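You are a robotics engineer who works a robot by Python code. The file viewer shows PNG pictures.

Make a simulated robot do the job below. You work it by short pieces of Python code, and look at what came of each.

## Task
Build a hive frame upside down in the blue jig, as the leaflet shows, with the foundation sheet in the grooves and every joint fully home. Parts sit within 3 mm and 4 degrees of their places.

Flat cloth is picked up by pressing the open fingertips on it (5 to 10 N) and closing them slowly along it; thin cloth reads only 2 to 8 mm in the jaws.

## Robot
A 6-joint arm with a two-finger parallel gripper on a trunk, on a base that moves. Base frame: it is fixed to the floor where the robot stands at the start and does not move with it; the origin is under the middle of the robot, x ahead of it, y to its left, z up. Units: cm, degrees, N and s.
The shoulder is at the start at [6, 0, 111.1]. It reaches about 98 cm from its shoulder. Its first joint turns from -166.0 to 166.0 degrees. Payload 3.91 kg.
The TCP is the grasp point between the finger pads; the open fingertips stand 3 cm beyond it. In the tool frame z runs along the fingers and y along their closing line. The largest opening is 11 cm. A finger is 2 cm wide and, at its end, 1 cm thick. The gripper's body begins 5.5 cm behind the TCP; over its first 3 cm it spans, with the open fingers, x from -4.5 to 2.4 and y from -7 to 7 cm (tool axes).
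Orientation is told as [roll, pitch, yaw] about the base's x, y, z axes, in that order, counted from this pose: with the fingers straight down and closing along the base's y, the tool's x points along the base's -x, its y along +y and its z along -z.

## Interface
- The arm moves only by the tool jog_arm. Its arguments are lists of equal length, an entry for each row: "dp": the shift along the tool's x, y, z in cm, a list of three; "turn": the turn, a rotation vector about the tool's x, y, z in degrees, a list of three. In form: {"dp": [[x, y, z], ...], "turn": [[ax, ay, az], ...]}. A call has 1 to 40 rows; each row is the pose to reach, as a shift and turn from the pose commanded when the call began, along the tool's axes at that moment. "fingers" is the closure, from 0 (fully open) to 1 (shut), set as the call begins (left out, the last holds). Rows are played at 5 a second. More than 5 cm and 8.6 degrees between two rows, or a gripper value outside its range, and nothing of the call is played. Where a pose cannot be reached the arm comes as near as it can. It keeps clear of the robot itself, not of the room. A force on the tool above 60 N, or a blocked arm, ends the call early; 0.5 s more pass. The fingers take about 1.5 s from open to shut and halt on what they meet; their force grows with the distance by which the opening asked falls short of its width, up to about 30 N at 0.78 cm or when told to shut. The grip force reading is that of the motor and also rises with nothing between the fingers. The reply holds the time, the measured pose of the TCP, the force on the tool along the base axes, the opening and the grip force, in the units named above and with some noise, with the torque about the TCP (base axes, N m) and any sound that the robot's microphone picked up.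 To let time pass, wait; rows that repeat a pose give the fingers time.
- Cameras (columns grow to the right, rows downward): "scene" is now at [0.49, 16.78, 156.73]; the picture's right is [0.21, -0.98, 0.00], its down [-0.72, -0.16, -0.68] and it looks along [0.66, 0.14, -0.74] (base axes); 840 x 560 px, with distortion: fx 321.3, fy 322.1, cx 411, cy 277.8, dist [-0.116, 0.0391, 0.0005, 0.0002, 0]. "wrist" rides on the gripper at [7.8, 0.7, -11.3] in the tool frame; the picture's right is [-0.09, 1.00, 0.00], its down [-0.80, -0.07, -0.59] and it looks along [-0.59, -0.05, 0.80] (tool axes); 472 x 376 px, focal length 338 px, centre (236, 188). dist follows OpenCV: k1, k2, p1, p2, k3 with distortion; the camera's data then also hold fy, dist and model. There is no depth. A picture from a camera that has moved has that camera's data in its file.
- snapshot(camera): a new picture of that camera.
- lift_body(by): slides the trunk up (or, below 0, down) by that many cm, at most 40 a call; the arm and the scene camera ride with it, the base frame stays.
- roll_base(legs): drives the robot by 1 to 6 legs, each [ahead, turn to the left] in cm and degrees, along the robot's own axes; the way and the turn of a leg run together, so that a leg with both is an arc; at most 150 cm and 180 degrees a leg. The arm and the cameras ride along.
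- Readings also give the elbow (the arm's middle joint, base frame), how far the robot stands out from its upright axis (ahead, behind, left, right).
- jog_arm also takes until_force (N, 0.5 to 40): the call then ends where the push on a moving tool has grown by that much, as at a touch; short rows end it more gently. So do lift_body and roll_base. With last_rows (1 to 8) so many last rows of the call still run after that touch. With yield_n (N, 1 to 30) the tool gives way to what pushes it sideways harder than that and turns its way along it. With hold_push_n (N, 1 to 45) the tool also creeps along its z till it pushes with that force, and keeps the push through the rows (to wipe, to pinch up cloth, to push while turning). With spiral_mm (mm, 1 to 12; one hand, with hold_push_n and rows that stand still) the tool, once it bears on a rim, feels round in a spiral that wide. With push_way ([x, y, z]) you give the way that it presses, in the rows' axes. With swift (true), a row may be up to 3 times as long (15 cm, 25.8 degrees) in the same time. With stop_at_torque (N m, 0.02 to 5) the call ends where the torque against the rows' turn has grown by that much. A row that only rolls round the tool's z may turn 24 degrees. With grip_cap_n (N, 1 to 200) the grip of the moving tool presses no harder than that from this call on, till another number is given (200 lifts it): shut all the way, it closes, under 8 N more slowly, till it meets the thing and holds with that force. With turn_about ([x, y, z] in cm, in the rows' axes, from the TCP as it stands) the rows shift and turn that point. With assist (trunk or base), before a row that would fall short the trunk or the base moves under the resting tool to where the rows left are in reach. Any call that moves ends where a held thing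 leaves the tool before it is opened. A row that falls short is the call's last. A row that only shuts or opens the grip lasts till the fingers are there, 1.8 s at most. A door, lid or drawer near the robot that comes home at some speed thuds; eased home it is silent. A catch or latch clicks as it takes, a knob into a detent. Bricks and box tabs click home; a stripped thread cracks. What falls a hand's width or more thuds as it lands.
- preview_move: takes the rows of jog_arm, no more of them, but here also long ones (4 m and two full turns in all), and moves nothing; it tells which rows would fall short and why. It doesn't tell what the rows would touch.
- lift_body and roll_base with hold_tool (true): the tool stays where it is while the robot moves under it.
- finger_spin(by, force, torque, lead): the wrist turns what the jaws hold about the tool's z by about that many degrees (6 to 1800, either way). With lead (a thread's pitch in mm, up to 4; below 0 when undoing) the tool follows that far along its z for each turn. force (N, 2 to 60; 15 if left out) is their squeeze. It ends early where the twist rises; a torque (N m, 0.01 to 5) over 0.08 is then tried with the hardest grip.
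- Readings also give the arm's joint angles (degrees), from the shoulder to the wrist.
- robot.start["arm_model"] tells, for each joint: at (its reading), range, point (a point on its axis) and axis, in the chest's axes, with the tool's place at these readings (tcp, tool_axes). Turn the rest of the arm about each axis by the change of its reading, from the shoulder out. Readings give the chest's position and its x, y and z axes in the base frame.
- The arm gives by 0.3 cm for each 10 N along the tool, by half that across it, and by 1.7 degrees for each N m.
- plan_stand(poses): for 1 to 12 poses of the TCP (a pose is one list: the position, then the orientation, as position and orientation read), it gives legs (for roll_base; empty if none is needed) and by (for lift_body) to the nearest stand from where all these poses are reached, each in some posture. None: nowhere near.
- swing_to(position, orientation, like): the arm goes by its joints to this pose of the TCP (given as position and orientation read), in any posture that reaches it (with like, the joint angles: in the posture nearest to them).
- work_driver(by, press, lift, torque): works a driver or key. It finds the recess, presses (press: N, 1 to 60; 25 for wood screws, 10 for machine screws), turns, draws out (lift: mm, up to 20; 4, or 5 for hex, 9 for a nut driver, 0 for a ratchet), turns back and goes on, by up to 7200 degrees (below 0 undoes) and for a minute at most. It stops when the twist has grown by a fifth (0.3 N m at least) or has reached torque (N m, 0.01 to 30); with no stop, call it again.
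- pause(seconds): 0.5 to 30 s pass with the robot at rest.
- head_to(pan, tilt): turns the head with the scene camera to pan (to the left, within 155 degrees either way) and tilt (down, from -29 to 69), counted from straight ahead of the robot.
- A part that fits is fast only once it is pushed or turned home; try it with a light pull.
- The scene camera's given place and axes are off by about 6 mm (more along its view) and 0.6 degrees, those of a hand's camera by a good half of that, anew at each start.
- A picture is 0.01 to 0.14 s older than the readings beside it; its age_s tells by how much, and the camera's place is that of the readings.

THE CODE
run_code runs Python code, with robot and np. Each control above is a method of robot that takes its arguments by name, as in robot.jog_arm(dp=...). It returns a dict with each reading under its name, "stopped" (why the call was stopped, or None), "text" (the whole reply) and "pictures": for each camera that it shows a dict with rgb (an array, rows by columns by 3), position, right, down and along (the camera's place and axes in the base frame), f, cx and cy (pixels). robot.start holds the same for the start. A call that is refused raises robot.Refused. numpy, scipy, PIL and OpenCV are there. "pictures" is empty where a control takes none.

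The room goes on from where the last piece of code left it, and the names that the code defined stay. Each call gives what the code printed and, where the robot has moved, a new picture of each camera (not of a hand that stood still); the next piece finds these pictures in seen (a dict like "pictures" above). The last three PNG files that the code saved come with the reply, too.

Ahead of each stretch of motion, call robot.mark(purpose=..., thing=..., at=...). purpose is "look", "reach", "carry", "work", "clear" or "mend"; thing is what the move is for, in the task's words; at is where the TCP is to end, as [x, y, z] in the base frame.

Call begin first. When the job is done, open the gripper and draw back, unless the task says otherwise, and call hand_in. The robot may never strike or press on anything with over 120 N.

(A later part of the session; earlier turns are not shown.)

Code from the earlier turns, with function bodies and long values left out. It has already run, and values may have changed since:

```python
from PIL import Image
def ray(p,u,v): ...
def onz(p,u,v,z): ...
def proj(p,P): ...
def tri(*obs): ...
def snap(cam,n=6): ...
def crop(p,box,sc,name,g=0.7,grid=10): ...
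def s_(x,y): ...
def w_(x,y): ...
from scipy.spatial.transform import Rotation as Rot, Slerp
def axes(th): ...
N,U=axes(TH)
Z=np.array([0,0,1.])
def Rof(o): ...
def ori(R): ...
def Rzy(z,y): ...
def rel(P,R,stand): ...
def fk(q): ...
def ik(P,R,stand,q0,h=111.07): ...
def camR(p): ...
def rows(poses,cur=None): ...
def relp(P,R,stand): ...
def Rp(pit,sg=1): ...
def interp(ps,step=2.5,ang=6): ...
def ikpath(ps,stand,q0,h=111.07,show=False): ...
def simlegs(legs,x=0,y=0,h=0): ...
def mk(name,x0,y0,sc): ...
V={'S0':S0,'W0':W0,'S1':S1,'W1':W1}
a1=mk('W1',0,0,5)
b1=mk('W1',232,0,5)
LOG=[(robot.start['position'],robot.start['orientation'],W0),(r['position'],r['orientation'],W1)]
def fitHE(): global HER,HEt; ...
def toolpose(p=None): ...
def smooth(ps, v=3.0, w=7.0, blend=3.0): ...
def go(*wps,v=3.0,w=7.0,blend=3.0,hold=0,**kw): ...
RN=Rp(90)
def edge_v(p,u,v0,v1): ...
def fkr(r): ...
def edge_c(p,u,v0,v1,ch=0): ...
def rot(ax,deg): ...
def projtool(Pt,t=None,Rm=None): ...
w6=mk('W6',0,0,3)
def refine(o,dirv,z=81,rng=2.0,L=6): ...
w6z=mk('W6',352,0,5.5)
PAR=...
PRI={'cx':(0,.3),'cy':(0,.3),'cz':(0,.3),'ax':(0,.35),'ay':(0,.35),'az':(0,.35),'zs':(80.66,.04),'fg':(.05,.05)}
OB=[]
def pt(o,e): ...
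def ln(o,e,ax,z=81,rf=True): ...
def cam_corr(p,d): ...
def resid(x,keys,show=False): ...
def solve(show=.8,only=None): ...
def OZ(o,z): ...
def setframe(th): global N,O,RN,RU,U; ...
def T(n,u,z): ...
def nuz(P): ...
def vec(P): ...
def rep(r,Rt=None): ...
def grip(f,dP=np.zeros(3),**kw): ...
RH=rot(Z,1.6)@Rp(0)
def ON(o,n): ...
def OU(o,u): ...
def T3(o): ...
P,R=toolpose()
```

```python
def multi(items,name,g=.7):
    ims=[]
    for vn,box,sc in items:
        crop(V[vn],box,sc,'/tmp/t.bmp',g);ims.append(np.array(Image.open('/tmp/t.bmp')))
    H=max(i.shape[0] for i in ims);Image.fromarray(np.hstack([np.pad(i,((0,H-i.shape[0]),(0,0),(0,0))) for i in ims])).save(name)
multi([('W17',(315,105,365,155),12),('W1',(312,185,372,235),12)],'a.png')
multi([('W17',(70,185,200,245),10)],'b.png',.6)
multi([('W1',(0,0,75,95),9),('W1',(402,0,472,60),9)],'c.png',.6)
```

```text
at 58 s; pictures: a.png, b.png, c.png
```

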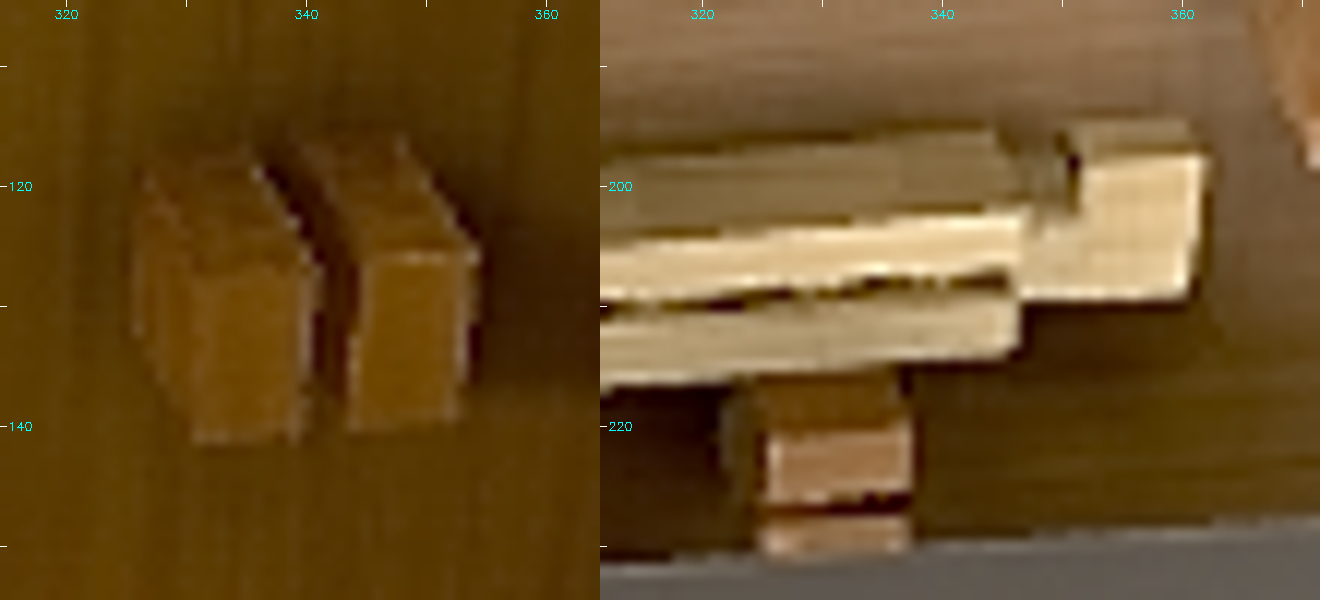

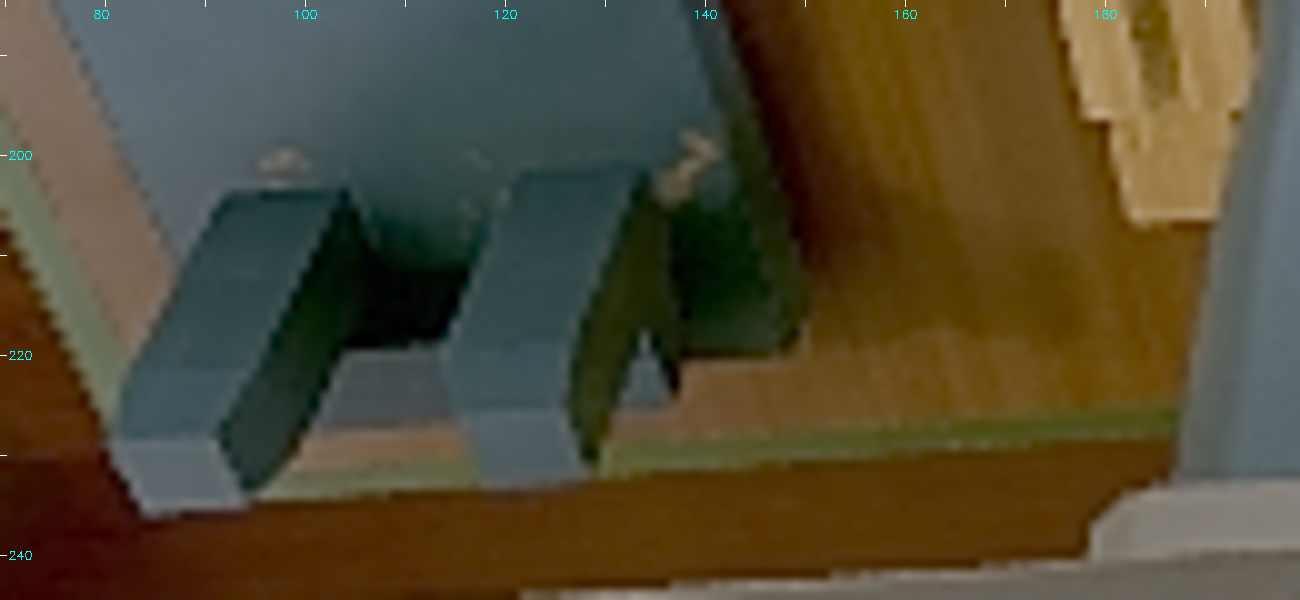

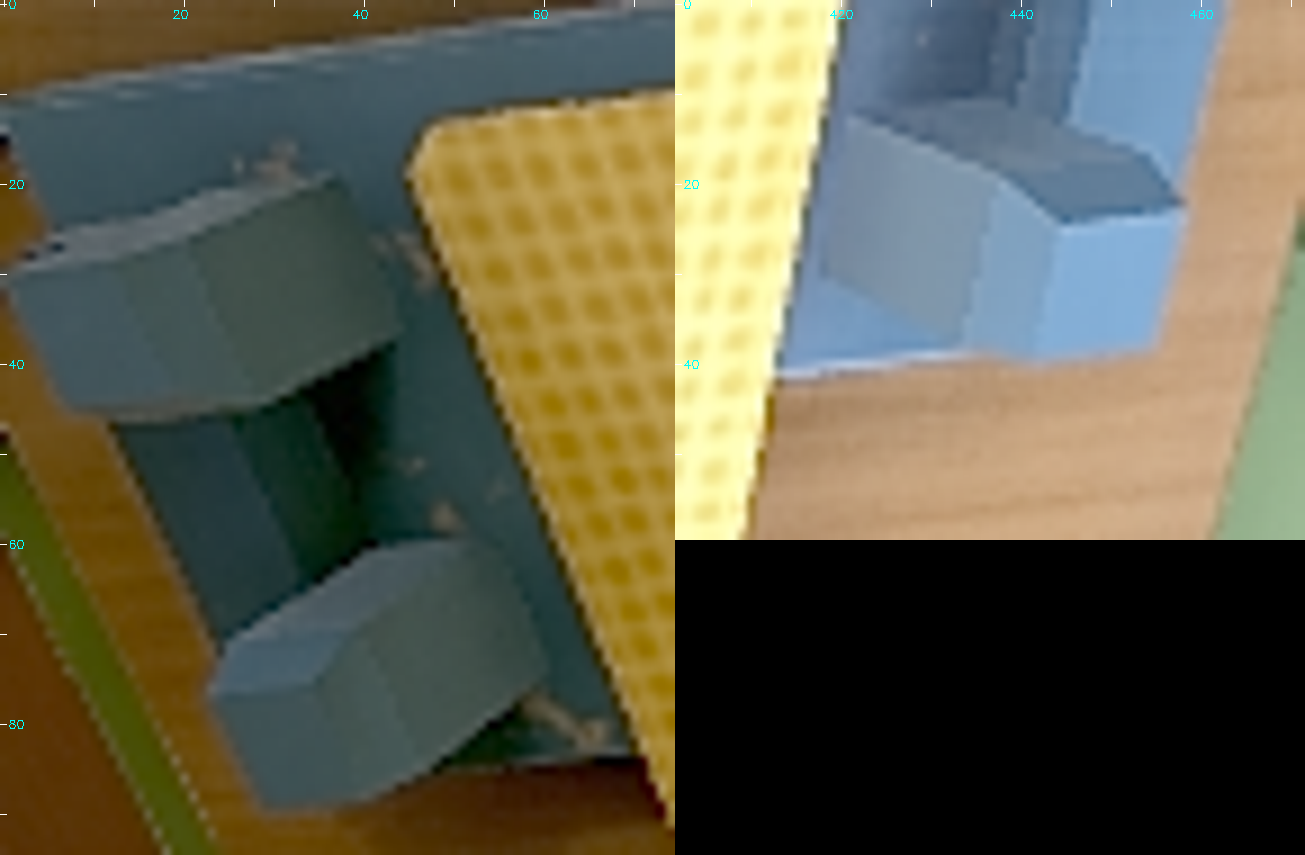

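```python
w17=mk('W17',0,0,3);r17=mk('W17',315,105,12);r1=mk('W1',312-50,185,12);j17=mk('W17',70,185,10);j1=mk('W1',0,0,9);k1=mk('W1',402-75,0,9)
PAR.update(jn=54.9,ju=-12.8,pg=1.35,po=3.2,pi=1.6,pu=21.9,pc=22.2,pb=23.5,pz=85.5,ru2=.5,rn2=87.5,mr=-42,ml=16,jf=50.4)
PRI.update(zm=(78.85,.04),zj=(80.35,.05))
for x,e in [((203,273),'rn-rs/2-rw,ru+rl/2,rz'),((318,266),'rn-rs/2,ru+rl/2,rz'),((192,445),'rn-rs/2-rw,ru-rl/2,rz'),((301,440),'rn-rs/2,ru-rl/2,rz'),((362,260),'rn+rs/2,ru+rl/2,rz'),((345,434),'rn+rs/2,ru-rl/2,rz'),((479,253),'rn+rs/2+rw,ru+rl/2,rz'),((458,424),'rn+rs/2+rw,ru-rl/2,rz')]: pt(r17(*x),e)
for x,e in [((768,434),'rn2-rs/2-rw,ru2-rl/2,rz'),((913,424),'rn2-rs/2-rw,ru2+rl/2,rz'),((762,520),'rn2+rs/2,ru2-rl/2,rz'),((909,512),'rn2+rs/2,ru2+rl/2,rz'),((911,490),'rn2-rs/2,ru2+rl/2,rz')]: pt(r1(*x),e)
for x,e in [((222,195),'jn-po,ju-pu,zj'),((349,187),'jn-pg,ju-pu,zj'),((519,173),'jn+pg,ju-pu,zj'),((648,163),'jn+po,ju-pu,zj'),((105,442),'jn-po,ju-pc,pz'),((217,434),'jn-pi,ju-pc,pz'),((146,518),'jn-po,ju-pb,pz'),((455,413),'jn+pi,ju-pc,pz'),((567,405),'jn+po,ju-pc,pz'),((487,492),'jn+pi,ju-pb,pz'),((596,483),'jn+po,ju-pb,pz')]: pt(j17(*x),e)
for x,e in [((335,177),'jn-po,ju-pu,zj'),((405,334),'jn-pg,ju-pu,zj'),((490,536),'jn+pg,ju-pu,zj'),((548,683),'jn+po,ju-pu,zj'),((61,412),'jn-pi,ju-pb,pz'),((207,692),'jn+pi,ju-pb,pz'),((313,682),'jn+pi,ju-pc,pz'),((264,815),'jn+po,ju-pb,pz'),((367,803),'jn+po,ju-pc,pz')]: pt(j1(*x),e)
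for x,e in [((847,112),'jn+pg,ju+pu,zj'),((818,274),'jn+po,ju+pu,zj'),((1059,224),'jn+pi,ju+pc,pz'),((1187,208),'jn+pi,ju+pb,pz'),((1153,346),'jn+po,ju+pb,pz'),((1028,361),'jn+po,ju+pc,pz')]: pt(k1(*x),e)
OB[:]=[x for x in OB if x[3]!='jb,s,zj']
PAR.pop('jf');PAR['jz2']=78.9
for o in (w17(256,30),w17(400,470),w6(495,30),w6(556,370)): ln(o,'jb,s,jz2','u')
for o in (w17(1161,30),w17(1090,520),('W8',416,15),('W8',381,190)): ln(o,'mf,s,zm','u')
for o in (a1(110,450),a1(290,810),w17(480,683)): ln(o,'s,mr,zm','n')
for o in (b1(1168,250),b1(1030,740)): ln(o,'s,ml,zm','n')
for o in (w17(601,30),w17(641,350)): ln(o,'bn+by*s,s,bz','u')
for o in (('W8',184.5,10),('W8',219,225)): ln(o,'tn+ty*s,s,tz','u')
for o in (('W8',261,10),('W8',269,225)): ln(o,'tn+tw+ty*s,s,tz','u')
solve()
```

```text
rms 0.98 th=18.807(0.08) zm=78.850(0.04) zj=80.338(0.04) jb=59.413(0.08) mf=91.819(0.03) tn=83.207(0.03) tw=2.528(0.03) ty=-0.002(0.00) tz=80.652(0.08) bn=71.681(0.06) bw=2.323(0.05) by=0.003(0.00) bz=80.817(0.07) zs=80.637(0.04) sn=51.339(0.05) sw=12.098(0.04) sy=0.007(0.00) rn=87.404(0.03) ru=-26.074(0.03) rz=81.800(0.06) rs=0.497(0.03) rw=1.123(0.02) rl=1.981(0.02) ln=63.914(0.04) lu=-27.079(0.08) lz=80.025(0.14) lw=1.112(0.06) cx=-0.031(0.04) cy=-0.225(0.02) cz=0.113(0.05) ax=-0.203(0.03) ay=0.118(0.04) az=-0.058(0.07) fg=0.107(0.02) jn=54.767(0.02) ju=-13.016(0.02) pg=1.301(0.02) po=3.231(0.02) pi=1.701(0.02) pu=22.019(0.03) pc=22.311(0.03) pb=23.735(0.04) pz=85.297(0.06) ru2=-0.016(0.04) rn2=87.241(0.07) mr=-42.063(0.08) ml=15.899(0.07) jz2=79.334(0.27)
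   W7 [368.  10.] mf,s,zm [1.1]
   W7 [350. 156.] mf,s,zm [0.9]
   W7 [213.  10.] tn+ty*s,s,tz [1.4]
   W7 [262.  10.] tn+tw+ty*s,s,tz [1.6]
   W6 [303.  10.] bn+by*s,s,bz [1.]
   W7 [276. 195.] rn-rs/2-rw,ru+rl/2,rz [-1.  -0.2]
   W17 [331. 127.] rn-rs/2-rw,ru+rl/2,rz [0.9 0.4]
   W17 [345. 126.] rn+rs/2,ru+rl/2,rz [0.9 0.3]
   W17 [343. 141.] rn+rs/2,ru-rl/2,rz [0.8 0.1]
   W17 [160. 230.] s,mr,zm [1.8]
  fing [ 1.        -5.6066706  3.       ] [-0.1 -1.1]
  fing [-1.         5.6066706  3.       ] [-1.   0.5]
  fing [1.        2.4366706 3.       ] [ 1.1 -0.4]
at 58 s; pictures: none, as the robot has not moved
```

```python
def attach():
    for k,p in V.items():
        if k[0]!='W' or 'dP' in p: continue
        P,R=toolpose(p)
        for L in LOG[2:]:
            if len(L)==5 and np.linalg.norm(L[2]-P)<.02: p['dP']=np.array(L[0])-P;p['dR']=Rot.from_matrix(Rof(L[1])@R.T).as_rotvec()
attach()
for k,(pp,oo) in dict(W1=([55.81,5.65,112.08],[.1,0,17.1]),W2=([58.43,5.83,88.03],[.17,.17,18.07])).items():
    P,R=toolpose(V[k]);V[k]['dP']=pp-P;V[k]['dR']=Rot.from_matrix(Rof(oo)@R.T).as_rotvec()
for k,p in V.items():
    if 'dP' in p: print(k,vec(p['dP']),vec(np.degrees(p['dR'])))
def cam_corr(p,d):
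    P,Rt=toolpose(p);q=dict(p)
    if 'dP' in p and 'al' in d: P=P+d['al']*p['dP'];Rt=Rot.from_rotvec(d['be']*p['dR']).as_matrix()@Rt
    q['position']=P+Rt@(HEt+np.array([d['cx'],d['cy'],d['cz']]))
    M=Rt@Rot.from_rotvec(np.radians([d['ax'],d['ay'],d['az']])).as_matrix()@HER;q['right'],q['down'],q['along']=M.T;return q
P0=dict(PAR);PAR.update(al=0.,be=0.);solve()
```

```text
W1 [-0.    0.03 -0.03] [ 0.08 -0.03  0.13]
W2 [-0.06 -0.05  0.19] [-0.03 -0.14 -0.03]
W4 [-0.05 -0.11  0.01] [-0.02 -0.04  0.02]
W5 [-0.05 -0.09  0.19] [-0.07 -0.08  0.14]
W6 [-0.07  0.06  0.06] [-0.14  0.06  0.09]
W7 [-0.01  0.02 -0.03] [0.01 0.17 0.2 ]
W8 [-0.07  0.23  0.11] [-0.26  0.18  0.09]
W9 [-0.12  0.11  0.07] [-0.03  0.17 -0.08]
W10 [-0.02  0.05  0.2 ] [-0.18 -0.05  0.17]
W11 [-0.16 -0.04  0.14] [-0.05  0.07  0.07]
W12 [-0.18  0.18  0.05] [-0.1   0.02  0.04]
W13 [-0.23  0.17  0.02] [-0.07  0.11 -0.13]
W14 [-0.21  0.18  0.01] [-0.02  0.01 -0.04]
W15 [-0.13  0.27 -0.07] [ 0.05  0.12 -0.05]
W16 [-0.17  0.04 -0.05] [ 0.06  0.09 -0.13]
W17 [-0.11  0.15 -0.07] [-0.06 -0.02 -0.1 ]
rms 0.88 th=18.676(0.10) zm=78.824(0.04) zj=80.334(0.04) jb=59.453(0.08) mf=91.850(0.03) tn=83.269(0.04) tw=2.542(0.02) ty=-0.001(0.00) tz=80.544(0.09) bn=71.695(0.06) bw=2.286(0.05) by=0.002(0.00) bz=80.887(0.08) zs=80.636(0.04) sn=51.373(0.05) sw=12.050(0.05) sy=0.008(0.00) rn=87.433(0.03) ru=-26.128(0.04) rz=81.734(0.06) rs=0.498(0.03) rw=1.125(0.02) rl=1.982(0.02) ln=63.933(0.04) lu=-27.114(0.09) lz=79.992(0.16) lw=1.124(0.06) cx=-0.086(0.04) cy=-0.184(0.02) cz=0.077(0.05) ax=-0.140(0.03) ay=0.232(0.05) az=0.127(0.08) fg=0.108(0.02) jn=54.750(0.03) ju=-13.051(0.03) pg=1.302(0.02) po=3.237(0.02) pi=1.705(0.02) pu=22.039(0.03) pc=22.329(0.04) pb=23.755(0.04) pz=85.299(0.06) ru2=-0.036(0.05) rn2=87.257(0.07) mr=-42.135(0.09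) ml=15.885(0.07) jz2=79.411(0.27) al=-0.648(0.15) be=0.415(0.28)
   W7 [368.  10.] mf,s,zm [1.]
   W7 [262.  10.] tn+tw+ty*s,s,tz [0.8]
   W6 [303.  10.] bn+by*s,s,bz [1.]
   W2 [20. 11.] sn+sy*s,s,zs [0.9]
   W7 [276. 195.] rn-rs/2-rw,ru+rl/2,rz [-0.8  0. ]
   W17 [160. 230.] s,mr,zm [1.8]
  fing [ 1.         -5.60796067  3.        ] [-0.1 -1.5]
  fing [1.         5.60796067 3.        ] [ 0.2 -1.6]
  fing [-1.          5.60796067  3.        ] [-0.9 -0.4]
  fing [ 1.         -2.43796067  3.        ] [ 0.1 -1.3]
  fing [1.         2.43796067 3.        ] [ 1.  -1.3]
at 58 s; pictures: none, as the robot has not moved
```

```python
PAR.clear();PAR.update(P0);setframe(18.8)
def toolray(o):
    t=HEt+[PAR['cx'],PAR['cy'],PAR['cz']];M=Rot.from_rotvec(np.radians([PAR['ax'],PAR['ay'],PAR['az']])).as_matrix()@HER
    return t,M@np.array([(o[1]-236)/337.5,(o[2]-188)/337.5,1])
def TZ(o,z): t,d=toolray(o);return (t+d*(z-t[2])/d[2]).round(3)
def TX(o,x): t,d=toolray(o);return (t+d*(x-t[0])/d[0]).round(3)
for v,ul,ur in [(10,187.5,263),(110,204,266.5),(225,221,270.5)]:
    a=TZ(refine(('W10',ul,v),(.15,1),None),1.3);b=TZ(refine(('W10',ur,v),(.03,1),None),1.3);print('bar',a,b,(a+b)[1]/2)
for x in [(702,30),(716,190),(731,350)]: print('sheet bottom',TZ(refine(w17(*x),(.09,1),None),12.4))
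for x in [(686,30),(704,190),(722,350)]: print('sheet top+',TZ(refine(w17(*x),(.11,1),None,1.2),.35))
r=go((T(87.38,-13.05,108.5),RN),(T(87.38,-13.05,96),RN),v=2.4,blend=2);V['W18']=snap('wrist');V['S18']=snap('scene')
multi([('W18',(150,0,330,250),4),('S18',(345,175,445,275),6)],'a.png')
```

```text
bar [ 6.165 -1.274  1.3  ] [5.944 1.248 1.3  ] -0.013000000000000012
bar [ 2.586 -1.267  1.3  ] [2.369 1.259 1.3  ] -0.0040000000000000036
bar [-3.619 -1.255  1.3  ] [-3.845  1.279  1.3  ] 0.01200000000000001
sheet bottom [ 4.392  0.066 12.4  ]
sheet bottom [ 1.104  0.089 12.4  ]
sheet bottom [-2.849  0.12  12.4  ]
sheet top+ [6.201 0.102 0.35 ]
sheet top+ [4.578 0.116 0.35 ]
sheet top+ [2.628 0.136 0.35 ]
t 61.0 tcp [ 87.23 -13.03  96.05] read [ 87.19 -12.92  96.01] rot err [-0.02  0.27  0.04] F [-0.41 -0.6  -0.7 ] M [ 0.03 -0.01  0.03] w 0.25 30.1 stop  {}
at 61 s; pictures: scene, wrist, a.png
```

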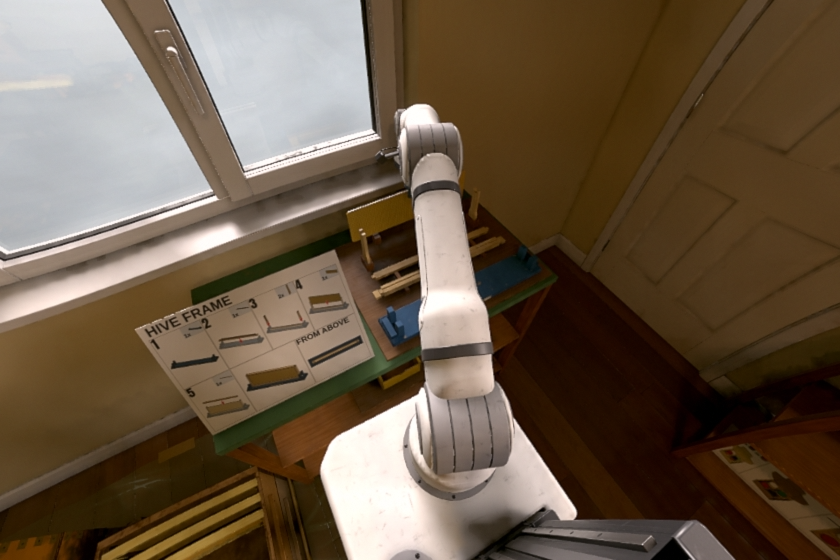

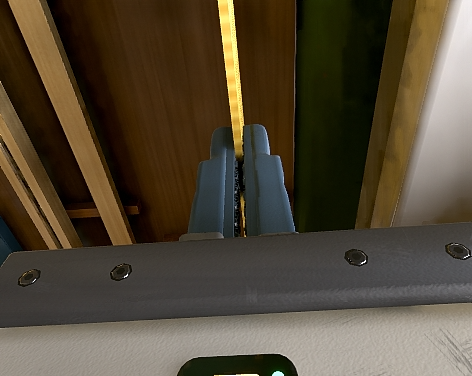

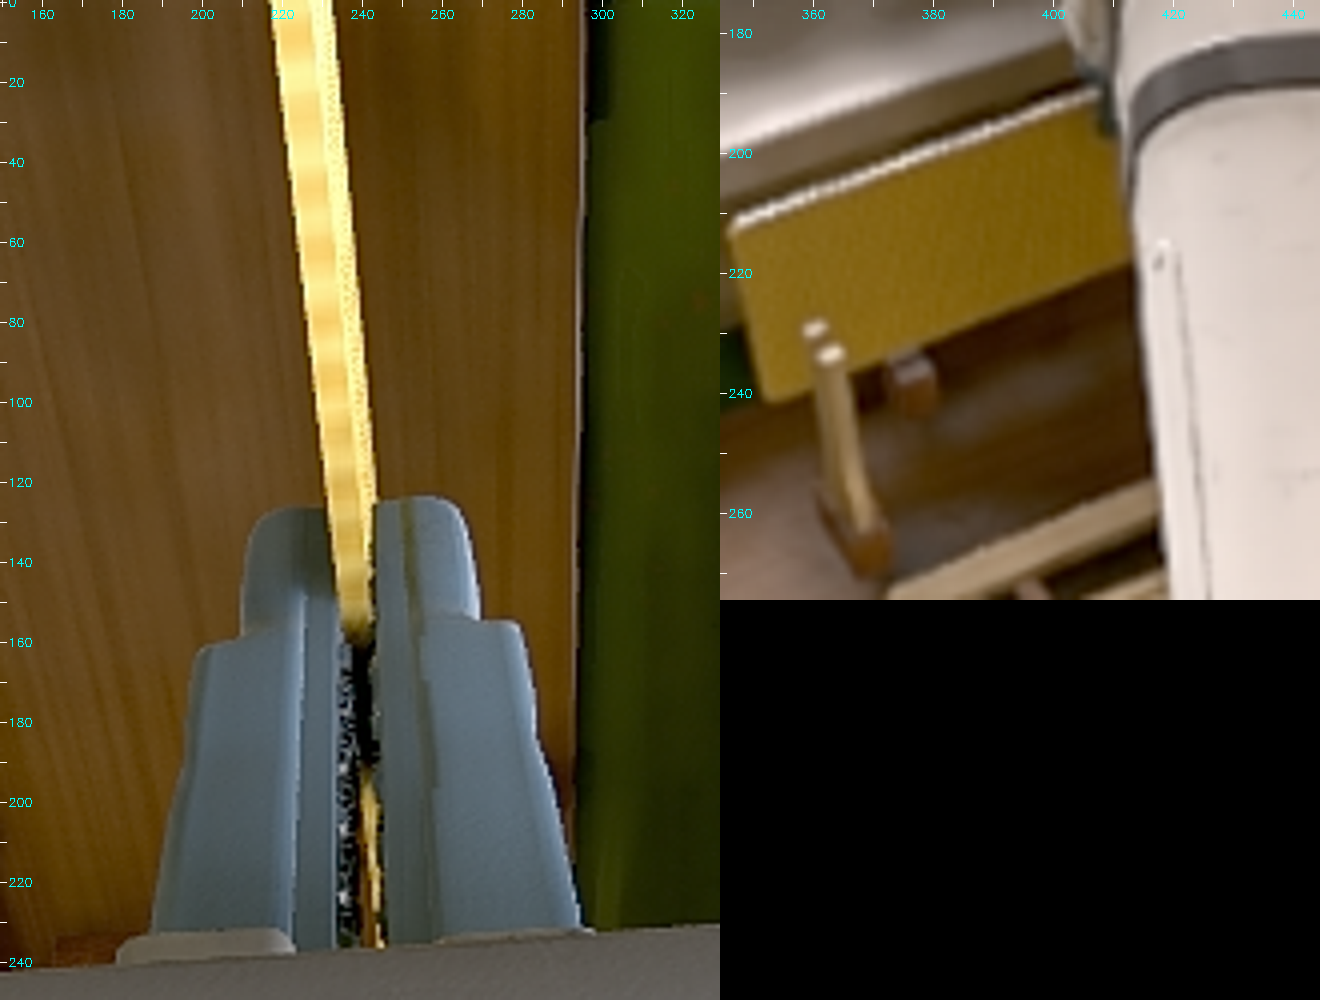

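```python
def held(pts):
    P,R=toolpose();return nuz(P+np.array(pts)@R.T)
SB=[(13,-.05-.0075*13,12.4),(-13,-.05+.0075*13,12.4)]
Rr=rot(Z,-.3)@RN
for z in (95.2,94.6):
    r=go((T(87.42,-13.05,z),Rr),v=.4,w=.3);print(held(SB).tolist())
```

```text
t 62.4 tcp [ 87.3  -12.94  95.26] read [ 87.31 -12.84  95.3 ] rot err [ 0.02  0.24 -0.17] F [-0.09  0.03 -0.5 ] M [-0.01 -0.01  0.01] w 0.25 29.9 stop  {}
[[87.21, 0.06, 82.87], [87.19, -25.94, 82.86]]
t 63.5 tcp [ 87.47 -12.95  94.54] read [ 87.48 -12.93  94.64] rot err [-0.15 -0.16  0.36] F [-0.06  0.44 -1.8 ] M [-0.01 -0.01 -0.01] w 0.25 30.2 stop  {}
[[87.34, 0.02, 82.11], [87.56, -25.98, 82.18]]
at 63 s; pictures: scene, wrist
```

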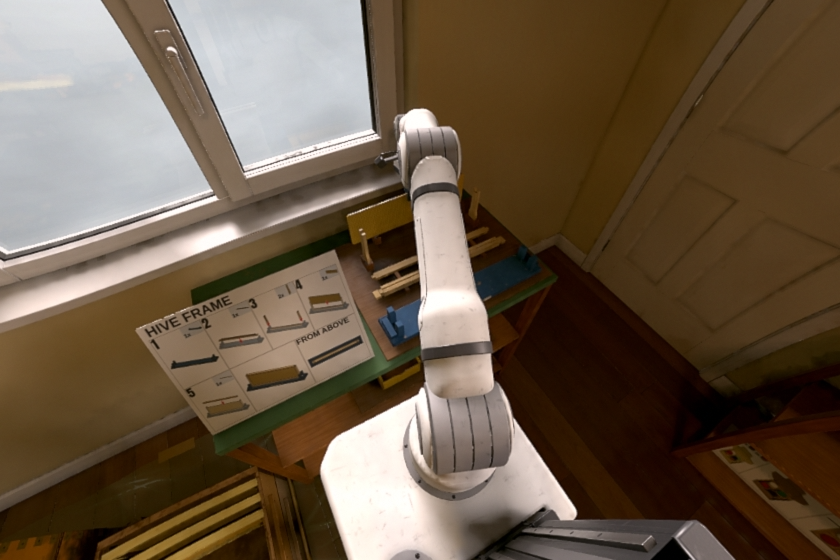

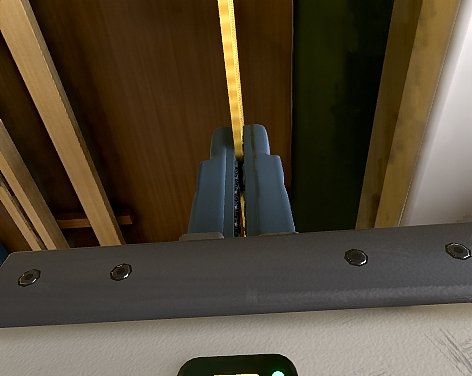

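```python
def nudge(dP,rv=(0,0,0),n=1,about=None,hold=0,**kw):
    P,R=toolpose();B=np.stack([N,U,Z],1);dP=B@np.array(dP,float);rv=B@np.array(rv,float)
    s=[(i+1)/n for i in range(n)]+[1]*hold
    if about is not None: kw['turn_about']=list(map(float,about))
    r=robot.jog_arm(dp=[list(map(float,R.T@dP*x)) for x in s],turn=[list(map(float,R.T@rv*x)) for x in s],**kw);rep(r,RN);return r
def seq(lst,about=None,ref=None,**kw):
    P,R=toolpose();B=np.stack([N,U,Z],1)
    if about is not None: kw['turn_about']=list(map(float,about))
    lst=[list(x)+[0]*(6-len(x)) for x in lst]
    r=robot.jog_arm(dp=[list(map(float,R.T@B@x[:3])) for x in lst],turn=[list(map(float,R.T@B@x[3:])) for x in lst],**kw);rep(r,RN if ref is None else ref);return r
r=seq([(-.06,0,-z,0,0,-.15) for z in list(np.arange(.1,1.01,.1))+list(np.arange(1.3,3.8,.3))],until_force=2.5);print(held(SB).tolist())
```

```text
t 65.0 tcp [ 87.42 -13.09  94.12] read [ 87.41 -13.    94.34] rot err [-0.2  -0.19 -0.47] F [-0.22  0.29 -1.9 ] M [0.01 0.01 0.  ] w 0.25 30.5 stop stopped in row 5: the force on the tool changed by as much as was asked; the commanded pose now lies on the row's line, as far along as the tool got {}
[[87.42, -0.14, 81.67], [87.4, -26.14, 81.77]]
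at 65 s; pictures: scene, wrist
```

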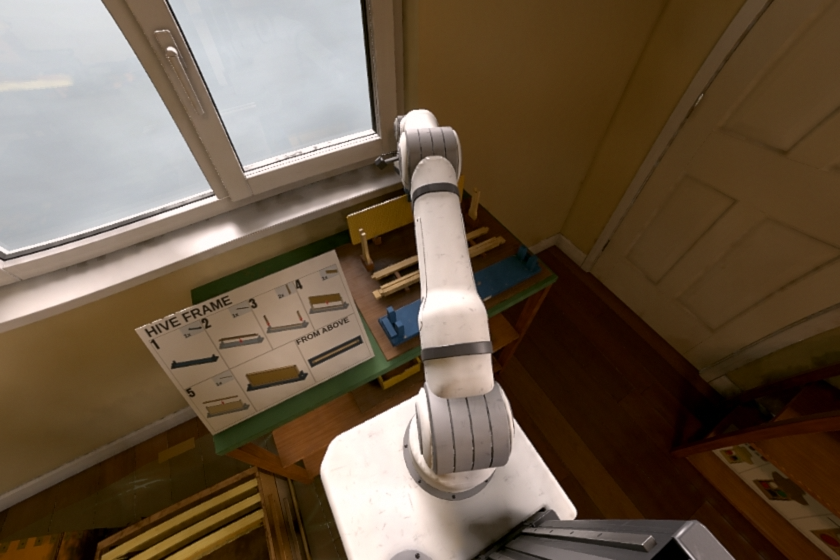

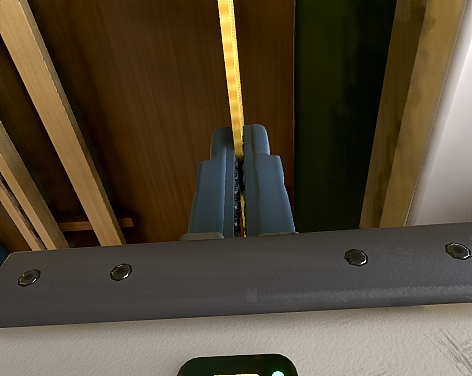

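```python
for i in range(2):
    r=robot.pause(seconds=.5);rep(r,RN);print(held(SB).tolist(),r['orientation'],r['joint angles'])
```

```text
t 65.5 tcp [ 87.37 -13.14  94.08] read [ 87.32 -12.9   94.28] rot err [-0.25 -0.22 -0.46] F [ 1.04 -0.99 -1.  ] M [-0.03 -0.02  0.01] w 0.25 30.2 stop  {'mean force': [0.13, -0.16, -1.1]}
[[87.37, -0.19, 81.62], [87.36, -26.19, 81.73]] [0.2, -0.2, -71.5] [21.9, 61.4, 0.0, 53.4, -0.3, 65.0, 66.9]
t 66.0 tcp [ 87.33 -12.95  94.2 ] read [ 87.32 -12.91  94.27] rot err [-0.1  -0.15 -0.45] F [ 0.48  0.79 -1.3 ] M [0.02 0.03 0.02] w 0.25 30.3 stop  {'mean force': [0.15, -0.05, -0.71]}
[[87.31, 0.03, 81.77], [87.3, -25.97, 81.82]] [0.2, -0.1, -71.5] [21.9, 61.5, 0.0, 53.3, -0.3, 65.0, 66.9]
at 66 s; pictures: scene, wrist
```

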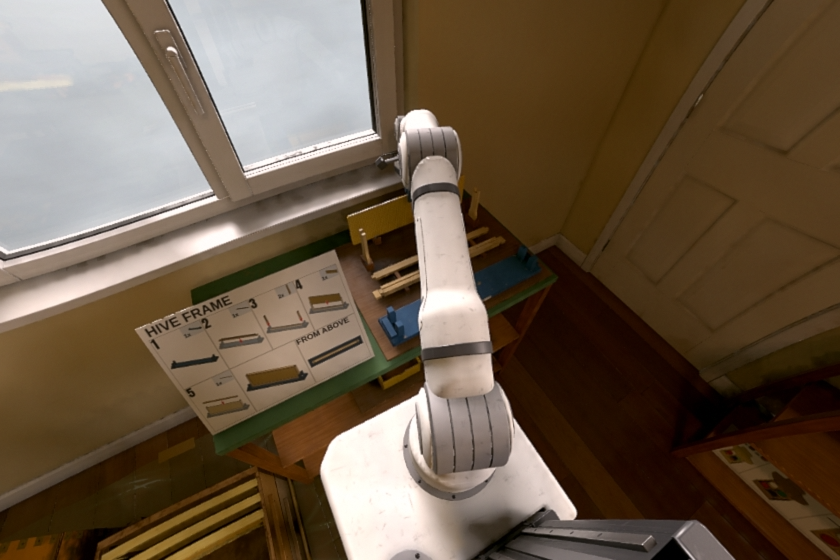

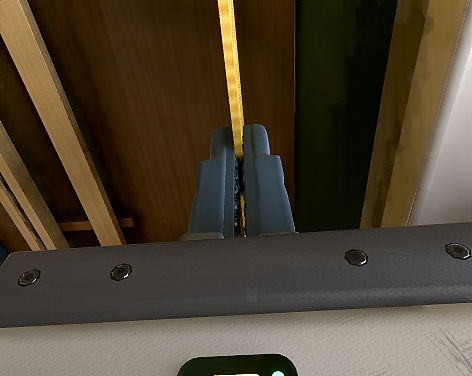

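```python
for i in range(4):
    r=robot.pause(seconds=.5);rep(r,RN);V['Wt']=snap('wrist',3)
    print('   ',r['chest position'],r['chest axes'][2],np.round(refine(('Wt',293,60),(0,1),None,4)[1],2),OZ(refine(('Wt',293,60),(0,1),None,4),78.85),V['Wt']['age_s'])
```

```text
t 66.5 tcp [ 87.33 -12.94  94.2 ] read [ 87.31 -12.91  94.28] rot err [-0.11 -0.15 -0.45] F [-0.09  0.35 -0.8 ] M [ 0.03 -0.    0.  ] w 0.25 30.0 stop  {'mean force': [0.14, -0.13, -0.7]}
    [9.23, 19.59, 111.22] [0.0011, -0.0025, 1.0] 294.7 [ 91.74 -12.91  78.85] 0.081
t 67.0 tcp [ 87.33 -12.94  94.21] read [ 87.31 -12.91  94.28] rot err [-0.11 -0.15 -0.45] F [ 0.35  0.41 -0.7 ] M [-0.01 -0.01  0.  ] w 0.25 30.1 stop  {'mean force': [0.16, 0.27, -1.28]}
    [9.23, 19.59, 111.22] [0.0011, -0.0025, 1.0] 294.6 [ 91.74 -12.92  78.85] 0.093
t 67.5 tcp [ 87.33 -12.94  94.21] read [ 87.32 -12.91  94.28] rot err [-0.11 -0.15 -0.45] F [-0.73 -0.28 -1.3 ] M [-0.04  0.04  0.  ] w 0.25 30.2 stop  {'mean force': [-0.17, -0.21, -1.06]}
    [9.23, 19.59, 111.22] [0.0011, -0.0025, 1.0] 294.6 [ 91.74 -12.92  78.85] 0.071
t 68.0 tcp [ 87.33 -12.94  94.2 ] read [ 87.31 -12.91  94.28] rot err [-0.11 -0.15 -0.45] F [ 0.22 -0.29 -0.5 ] M [-0.01  0.01  0.03] w 0.25 29.9 stop  {'mean force': [0.04, -0.15, -0.96]}
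    [9.23, 19.59, 111.22] [0.0011, -0.0025, 1.0] 294.6 [ 91.74 -12.91  78.85] 0.083
at 68 s; pictures: scene, wrist
```

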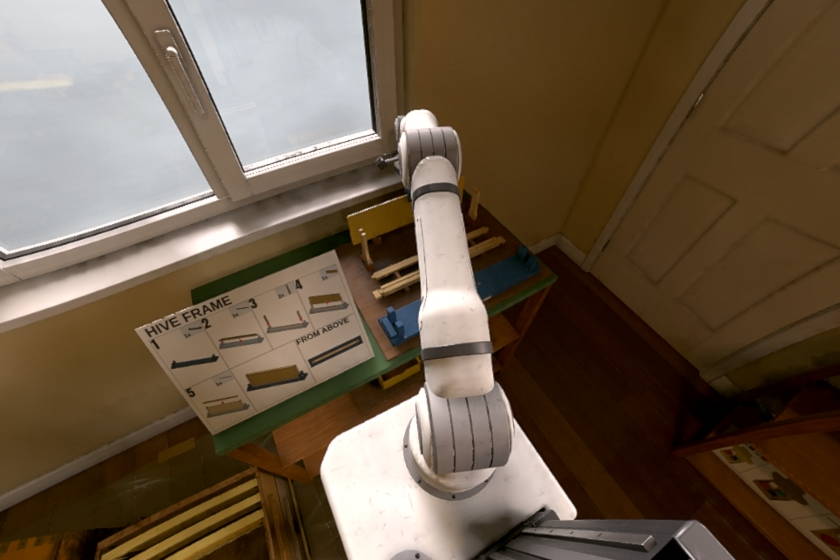

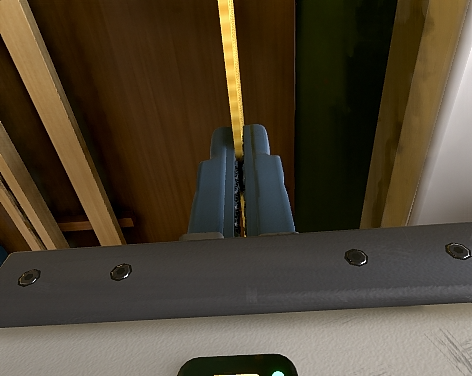

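```python
for k in ('W18','Wt'): print(k,[OZ(refine((k,294,v),(0,1),None,3),78.85).tolist() for v in (10,100,190)])
r=seq([(0,0,-z) for z in list(np.arange(.1,.81,.1))+list(np.arange(1.1,3.4,.3))],until_force=2.5);print(held(SB).tolist())
```

```text
W18 [[91.8, -9.79, 78.85], [91.85, -16.91, 78.85], [91.86, -26.85, 78.85]]
Wt [[91.71, -9.46, 78.85], [91.77, -16.14, 78.85], [91.79, -25.46, 78.85]]
t 72.0 tcp [ 87.26 -13.01  91.36] read [ 87.28 -12.93  91.39] rot err [ 0.29 -0.2  -0.47] F [ 0.12 -0.89 -0.1 ] M [ 0.36 -0.04  0.  ] w 0.25 30.1 stop stopped in row 16: the force on the tool changed by as much as was asked; the commanded pose now lies on the row's line, as far along as the tool got {}
[[87.27, 0.05, 79.03], [87.25, -25.95, 78.89]]
at 72 s; pictures: scene, wrist
```

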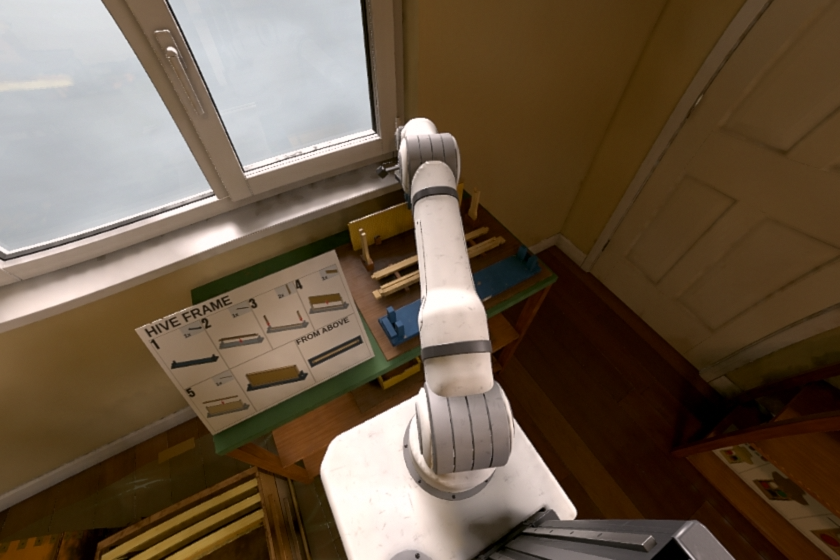

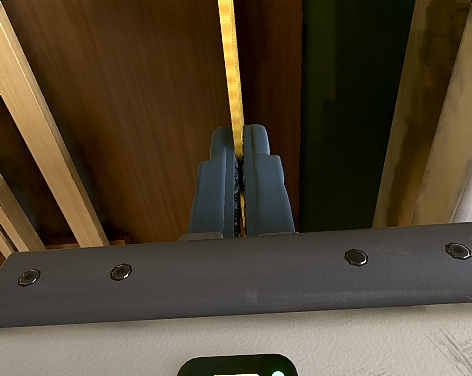

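```python
V['W19']=snap('wrist');RACKPOSE=toolpose()
robot.mark(purpose='clear',thing='foundation sheet',at=list(T(87.3,-13,97)))
grip(1-4.6/11)
r=go((T(87.3,-13,97),RN),(T(80,-15,99),RN),v=2.5,blend=1.5,hold=3);V['W20']=snap('wrist');V['S20']=snap('scene')
crop(V['W20'],(0,0,472,260),3,'a.png',.7)
```

```text
t 73.0 tcp [ 87.36 -13.02  91.26] read [ 87.28 -12.94  91.38] rot err None F [-0.51 -0.25  0.4 ] M [-0.03  0.02  0.01] w 4.53 0.2 stop  {'mean force': [-0.02, 0.02, 0.05]}
t 75.4 tcp [ 80.08 -15.14  99.15] read [ 80.1  -15.21  99.13] rot err [-0.07  0.25 -0.05] F [ 0.37 -0.76  0.  ] M [ 0.02 -0.02  0.01] w 4.53 0.0 stop  {'mean force': [-0.42, -0.06, -0.34]}
at 75 s; pictures: scene, wrist, a.png
```

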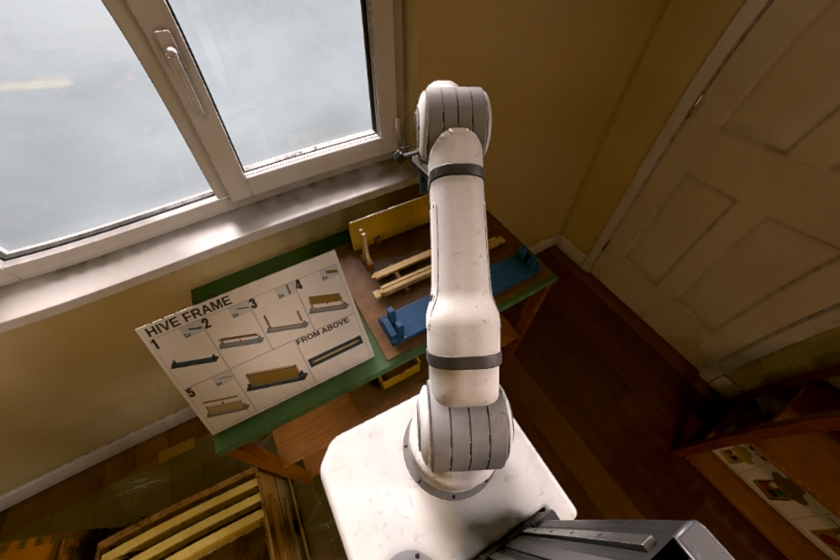

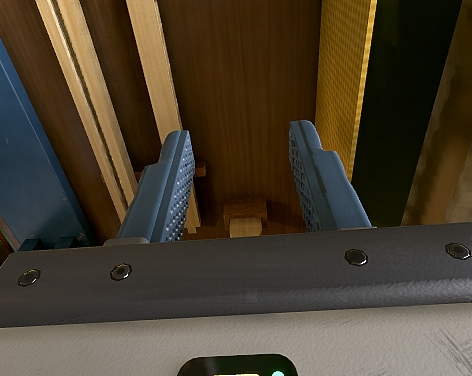

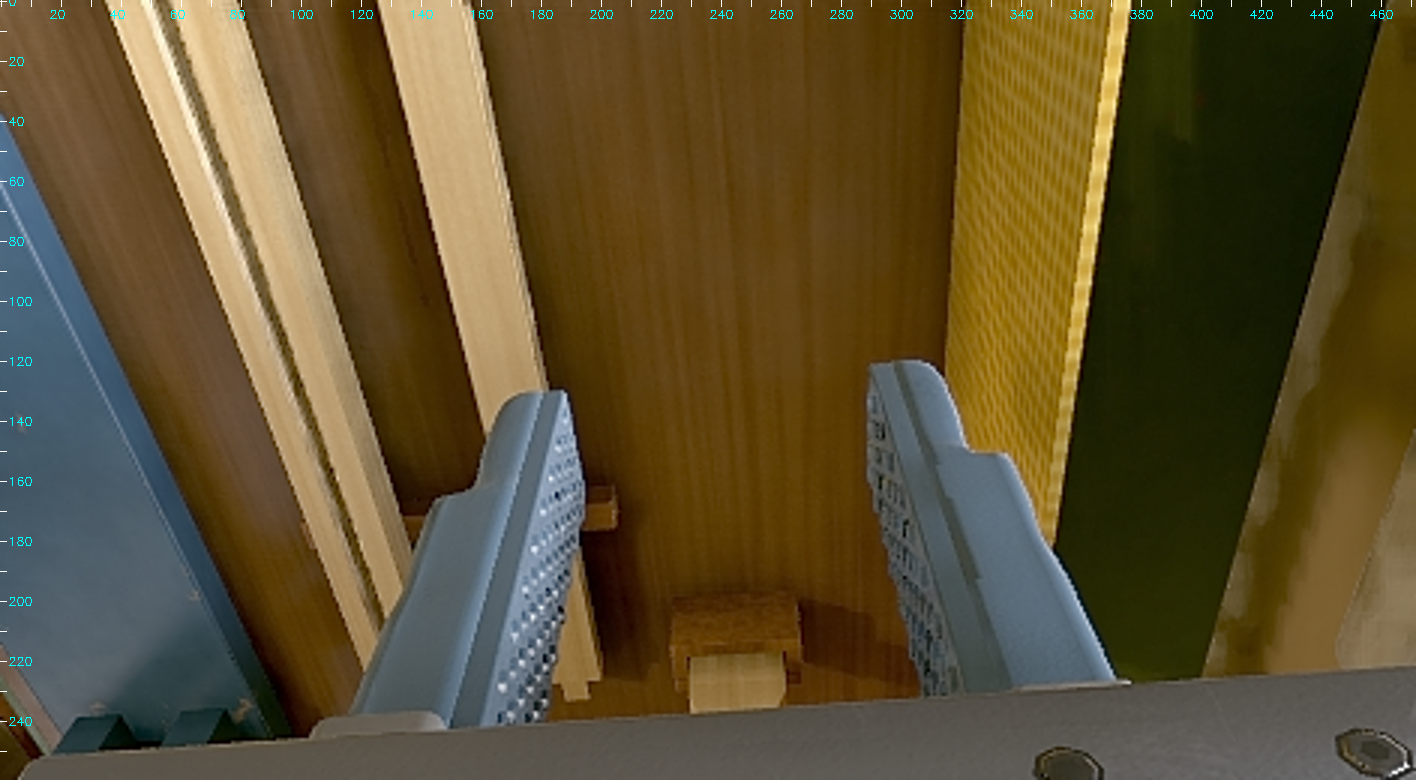

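```python
w20=mk('W20',0,0,3)
print('old L shoulder',OZ(r1(1021,205),80.6),OZ(r1(1014,352),80.6),'L end',OZ(r1(1203,155),79.8),OZ(r1(1188,300),79.8),'notch outer',OZ(r1(1081,160),79.8),OZ(r1(1078,215),79.8),'foot',OZ(r1(1186,120),78.85),OZ(r1(990,130),78.85))
print('old R shoulder',OZ(w6z(305,1208),80.6))
print('new R shoulder',OZ(j17(1090,122),81.75),OZ(j17(1238,110),81.75),'end',OZ(j17(1135,223),80.95),OZ(j17(1210,219),80.95))
for o in (w20(113,30),w20(352,640),w17(404,30),w17(530,570)): print('near',OZ(refine(o,U,81.7),81.75))
for o in (w17(490,30),w17(575,520)): print('far',OZ(refine(o,U,81.7),80))
print('bottom bar end',OZ(w20(600,680),80.85),OZ(w20(567,700),80.85),OZ(w20(591,698),80.85))
print('posts',OZ(w20(122,714),80.35),OZ(w20(180,711),80.35))
```

```text
old L shoulder [83.14  2.54 80.6 ] [85.79  2.64 80.6 ] L end [83.22  5.21 79.8 ] [85.83  5.26 79.8 ] notch outer [83.11  3.56 79.8 ] [84.09  3.6  79.8 ] foot [83.36  5.27 78.85] [83.21  2.58 78.85]
old R shoulder [ 85.83 -39.22  80.6 ]
new R shoulder [ 65.09 -33.85  81.75] [ 67.21 -33.85  81.75] end [ 65.16 -36.38  80.95] [ 66.28 -36.41  80.95]
near [ 65.16 -10.18  81.75]
near [ 65.07 -30.67  81.75]
near [ 65.1  -10.06  81.75]
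near [ 65.05 -32.56  81.75]
far [ 67.64 -10.55  80.  ]
far [ 67.21 -31.15  80.  ]
bottom bar end [ 73.8  -34.3   80.85] [ 72.3  -35.27  80.85] [ 73.29 -35.24  80.85]
posts [ 53.57 -34.96  80.35] [ 56.05 -35.    80.35]
at 75 s; pictures: none, as the robot has not moved
```

```python
robot.mark(purpose='reach',thing='top bar',at=list(T(66.38,-12.95,83.3)))
Rg=rot(Z,-.2)@RN
r=go((T(66.38,-12.95,90),Rg),(T(66.38,-12.95,83.3),Rg),v=2.6,blend=2.5,hold=2);V['W21']=snap('wrist')
grip(1);V['W22']=snap('wrist');G1=toolpose()
```

```text
t 78.1 tcp [ 66.43 -13.01  83.13] read [ 66.3  -12.88  83.29] rot err [-0.16  0.06  0.19] F [ 0.48  0.16 -0.3 ] M [-0.03  0.01  0.03] w 4.53 0.1 stop  {'mean force': [-0.26, 0.08, -0.12]}
t 79.1 tcp [ 66.5  -13.03  83.25] read [ 66.31 -12.93  83.3 ] rot err None F [ 1.14 -0.39  0.5 ] M [ 0.16 -0.02 -0.06] w 2.47 30.3 stop  {'mean force': [0.06, 0.06, 0.24]}
at 79 s; pictures: scene, wrist
```

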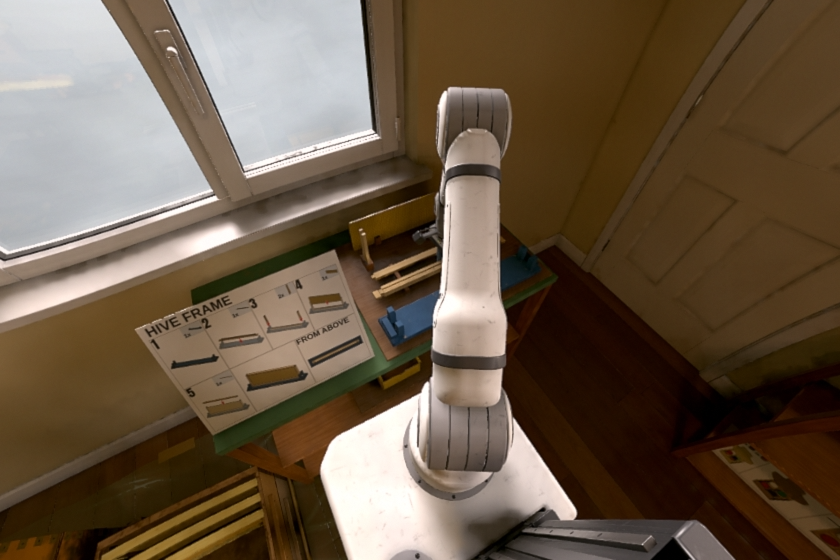

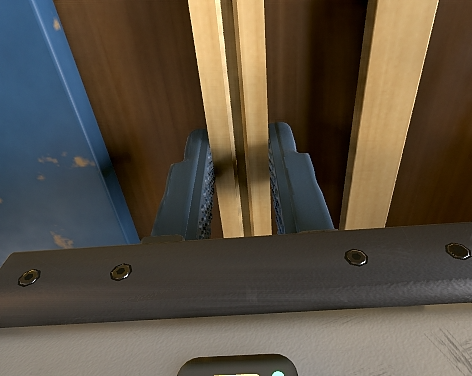

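```python
robot.mark(purpose='carry',thing='top bar',at=list(T(54.77,-13.05,83.6)))
Rj=rot(Z,-.15)@RN
r=go((T(66.4,-13.03,90.8),Rj),(T(54.77,-13.08,91),Rj),(T(54.77,-13.08,89.3),Rj),v=2.2,blend=2,hold=4);V['W23']=snap('wrist');V['S23']=snap('scene')
TB=[(23,-.0025*23,3.2),(-23,.0025*23,3.2)];print(held(TB).tolist())
crop(V['W23'],(0,0,472,260),3,'a.png',.7);multi([('S23',(365,285,425,355),9),('S23',(495,225,555,295),9)],'b.png',.6)
```

```text
t 82.4 tcp [ 54.59 -13.09  89.29] read [ 54.48 -12.93  89.48] rot err [0.03 0.04 0.2 ] F [-0.51  0.07 -1.1 ] M [-0.01  0.01  0.03] w 2.47 30.4 stop  {'mean force': [-0.06, 0.21, -0.8]}
[[54.51, 9.91, 86.1], [54.67, -36.09, 86.08]]
at 82 s; pictures: scene, wrist, a.png, b.png
```

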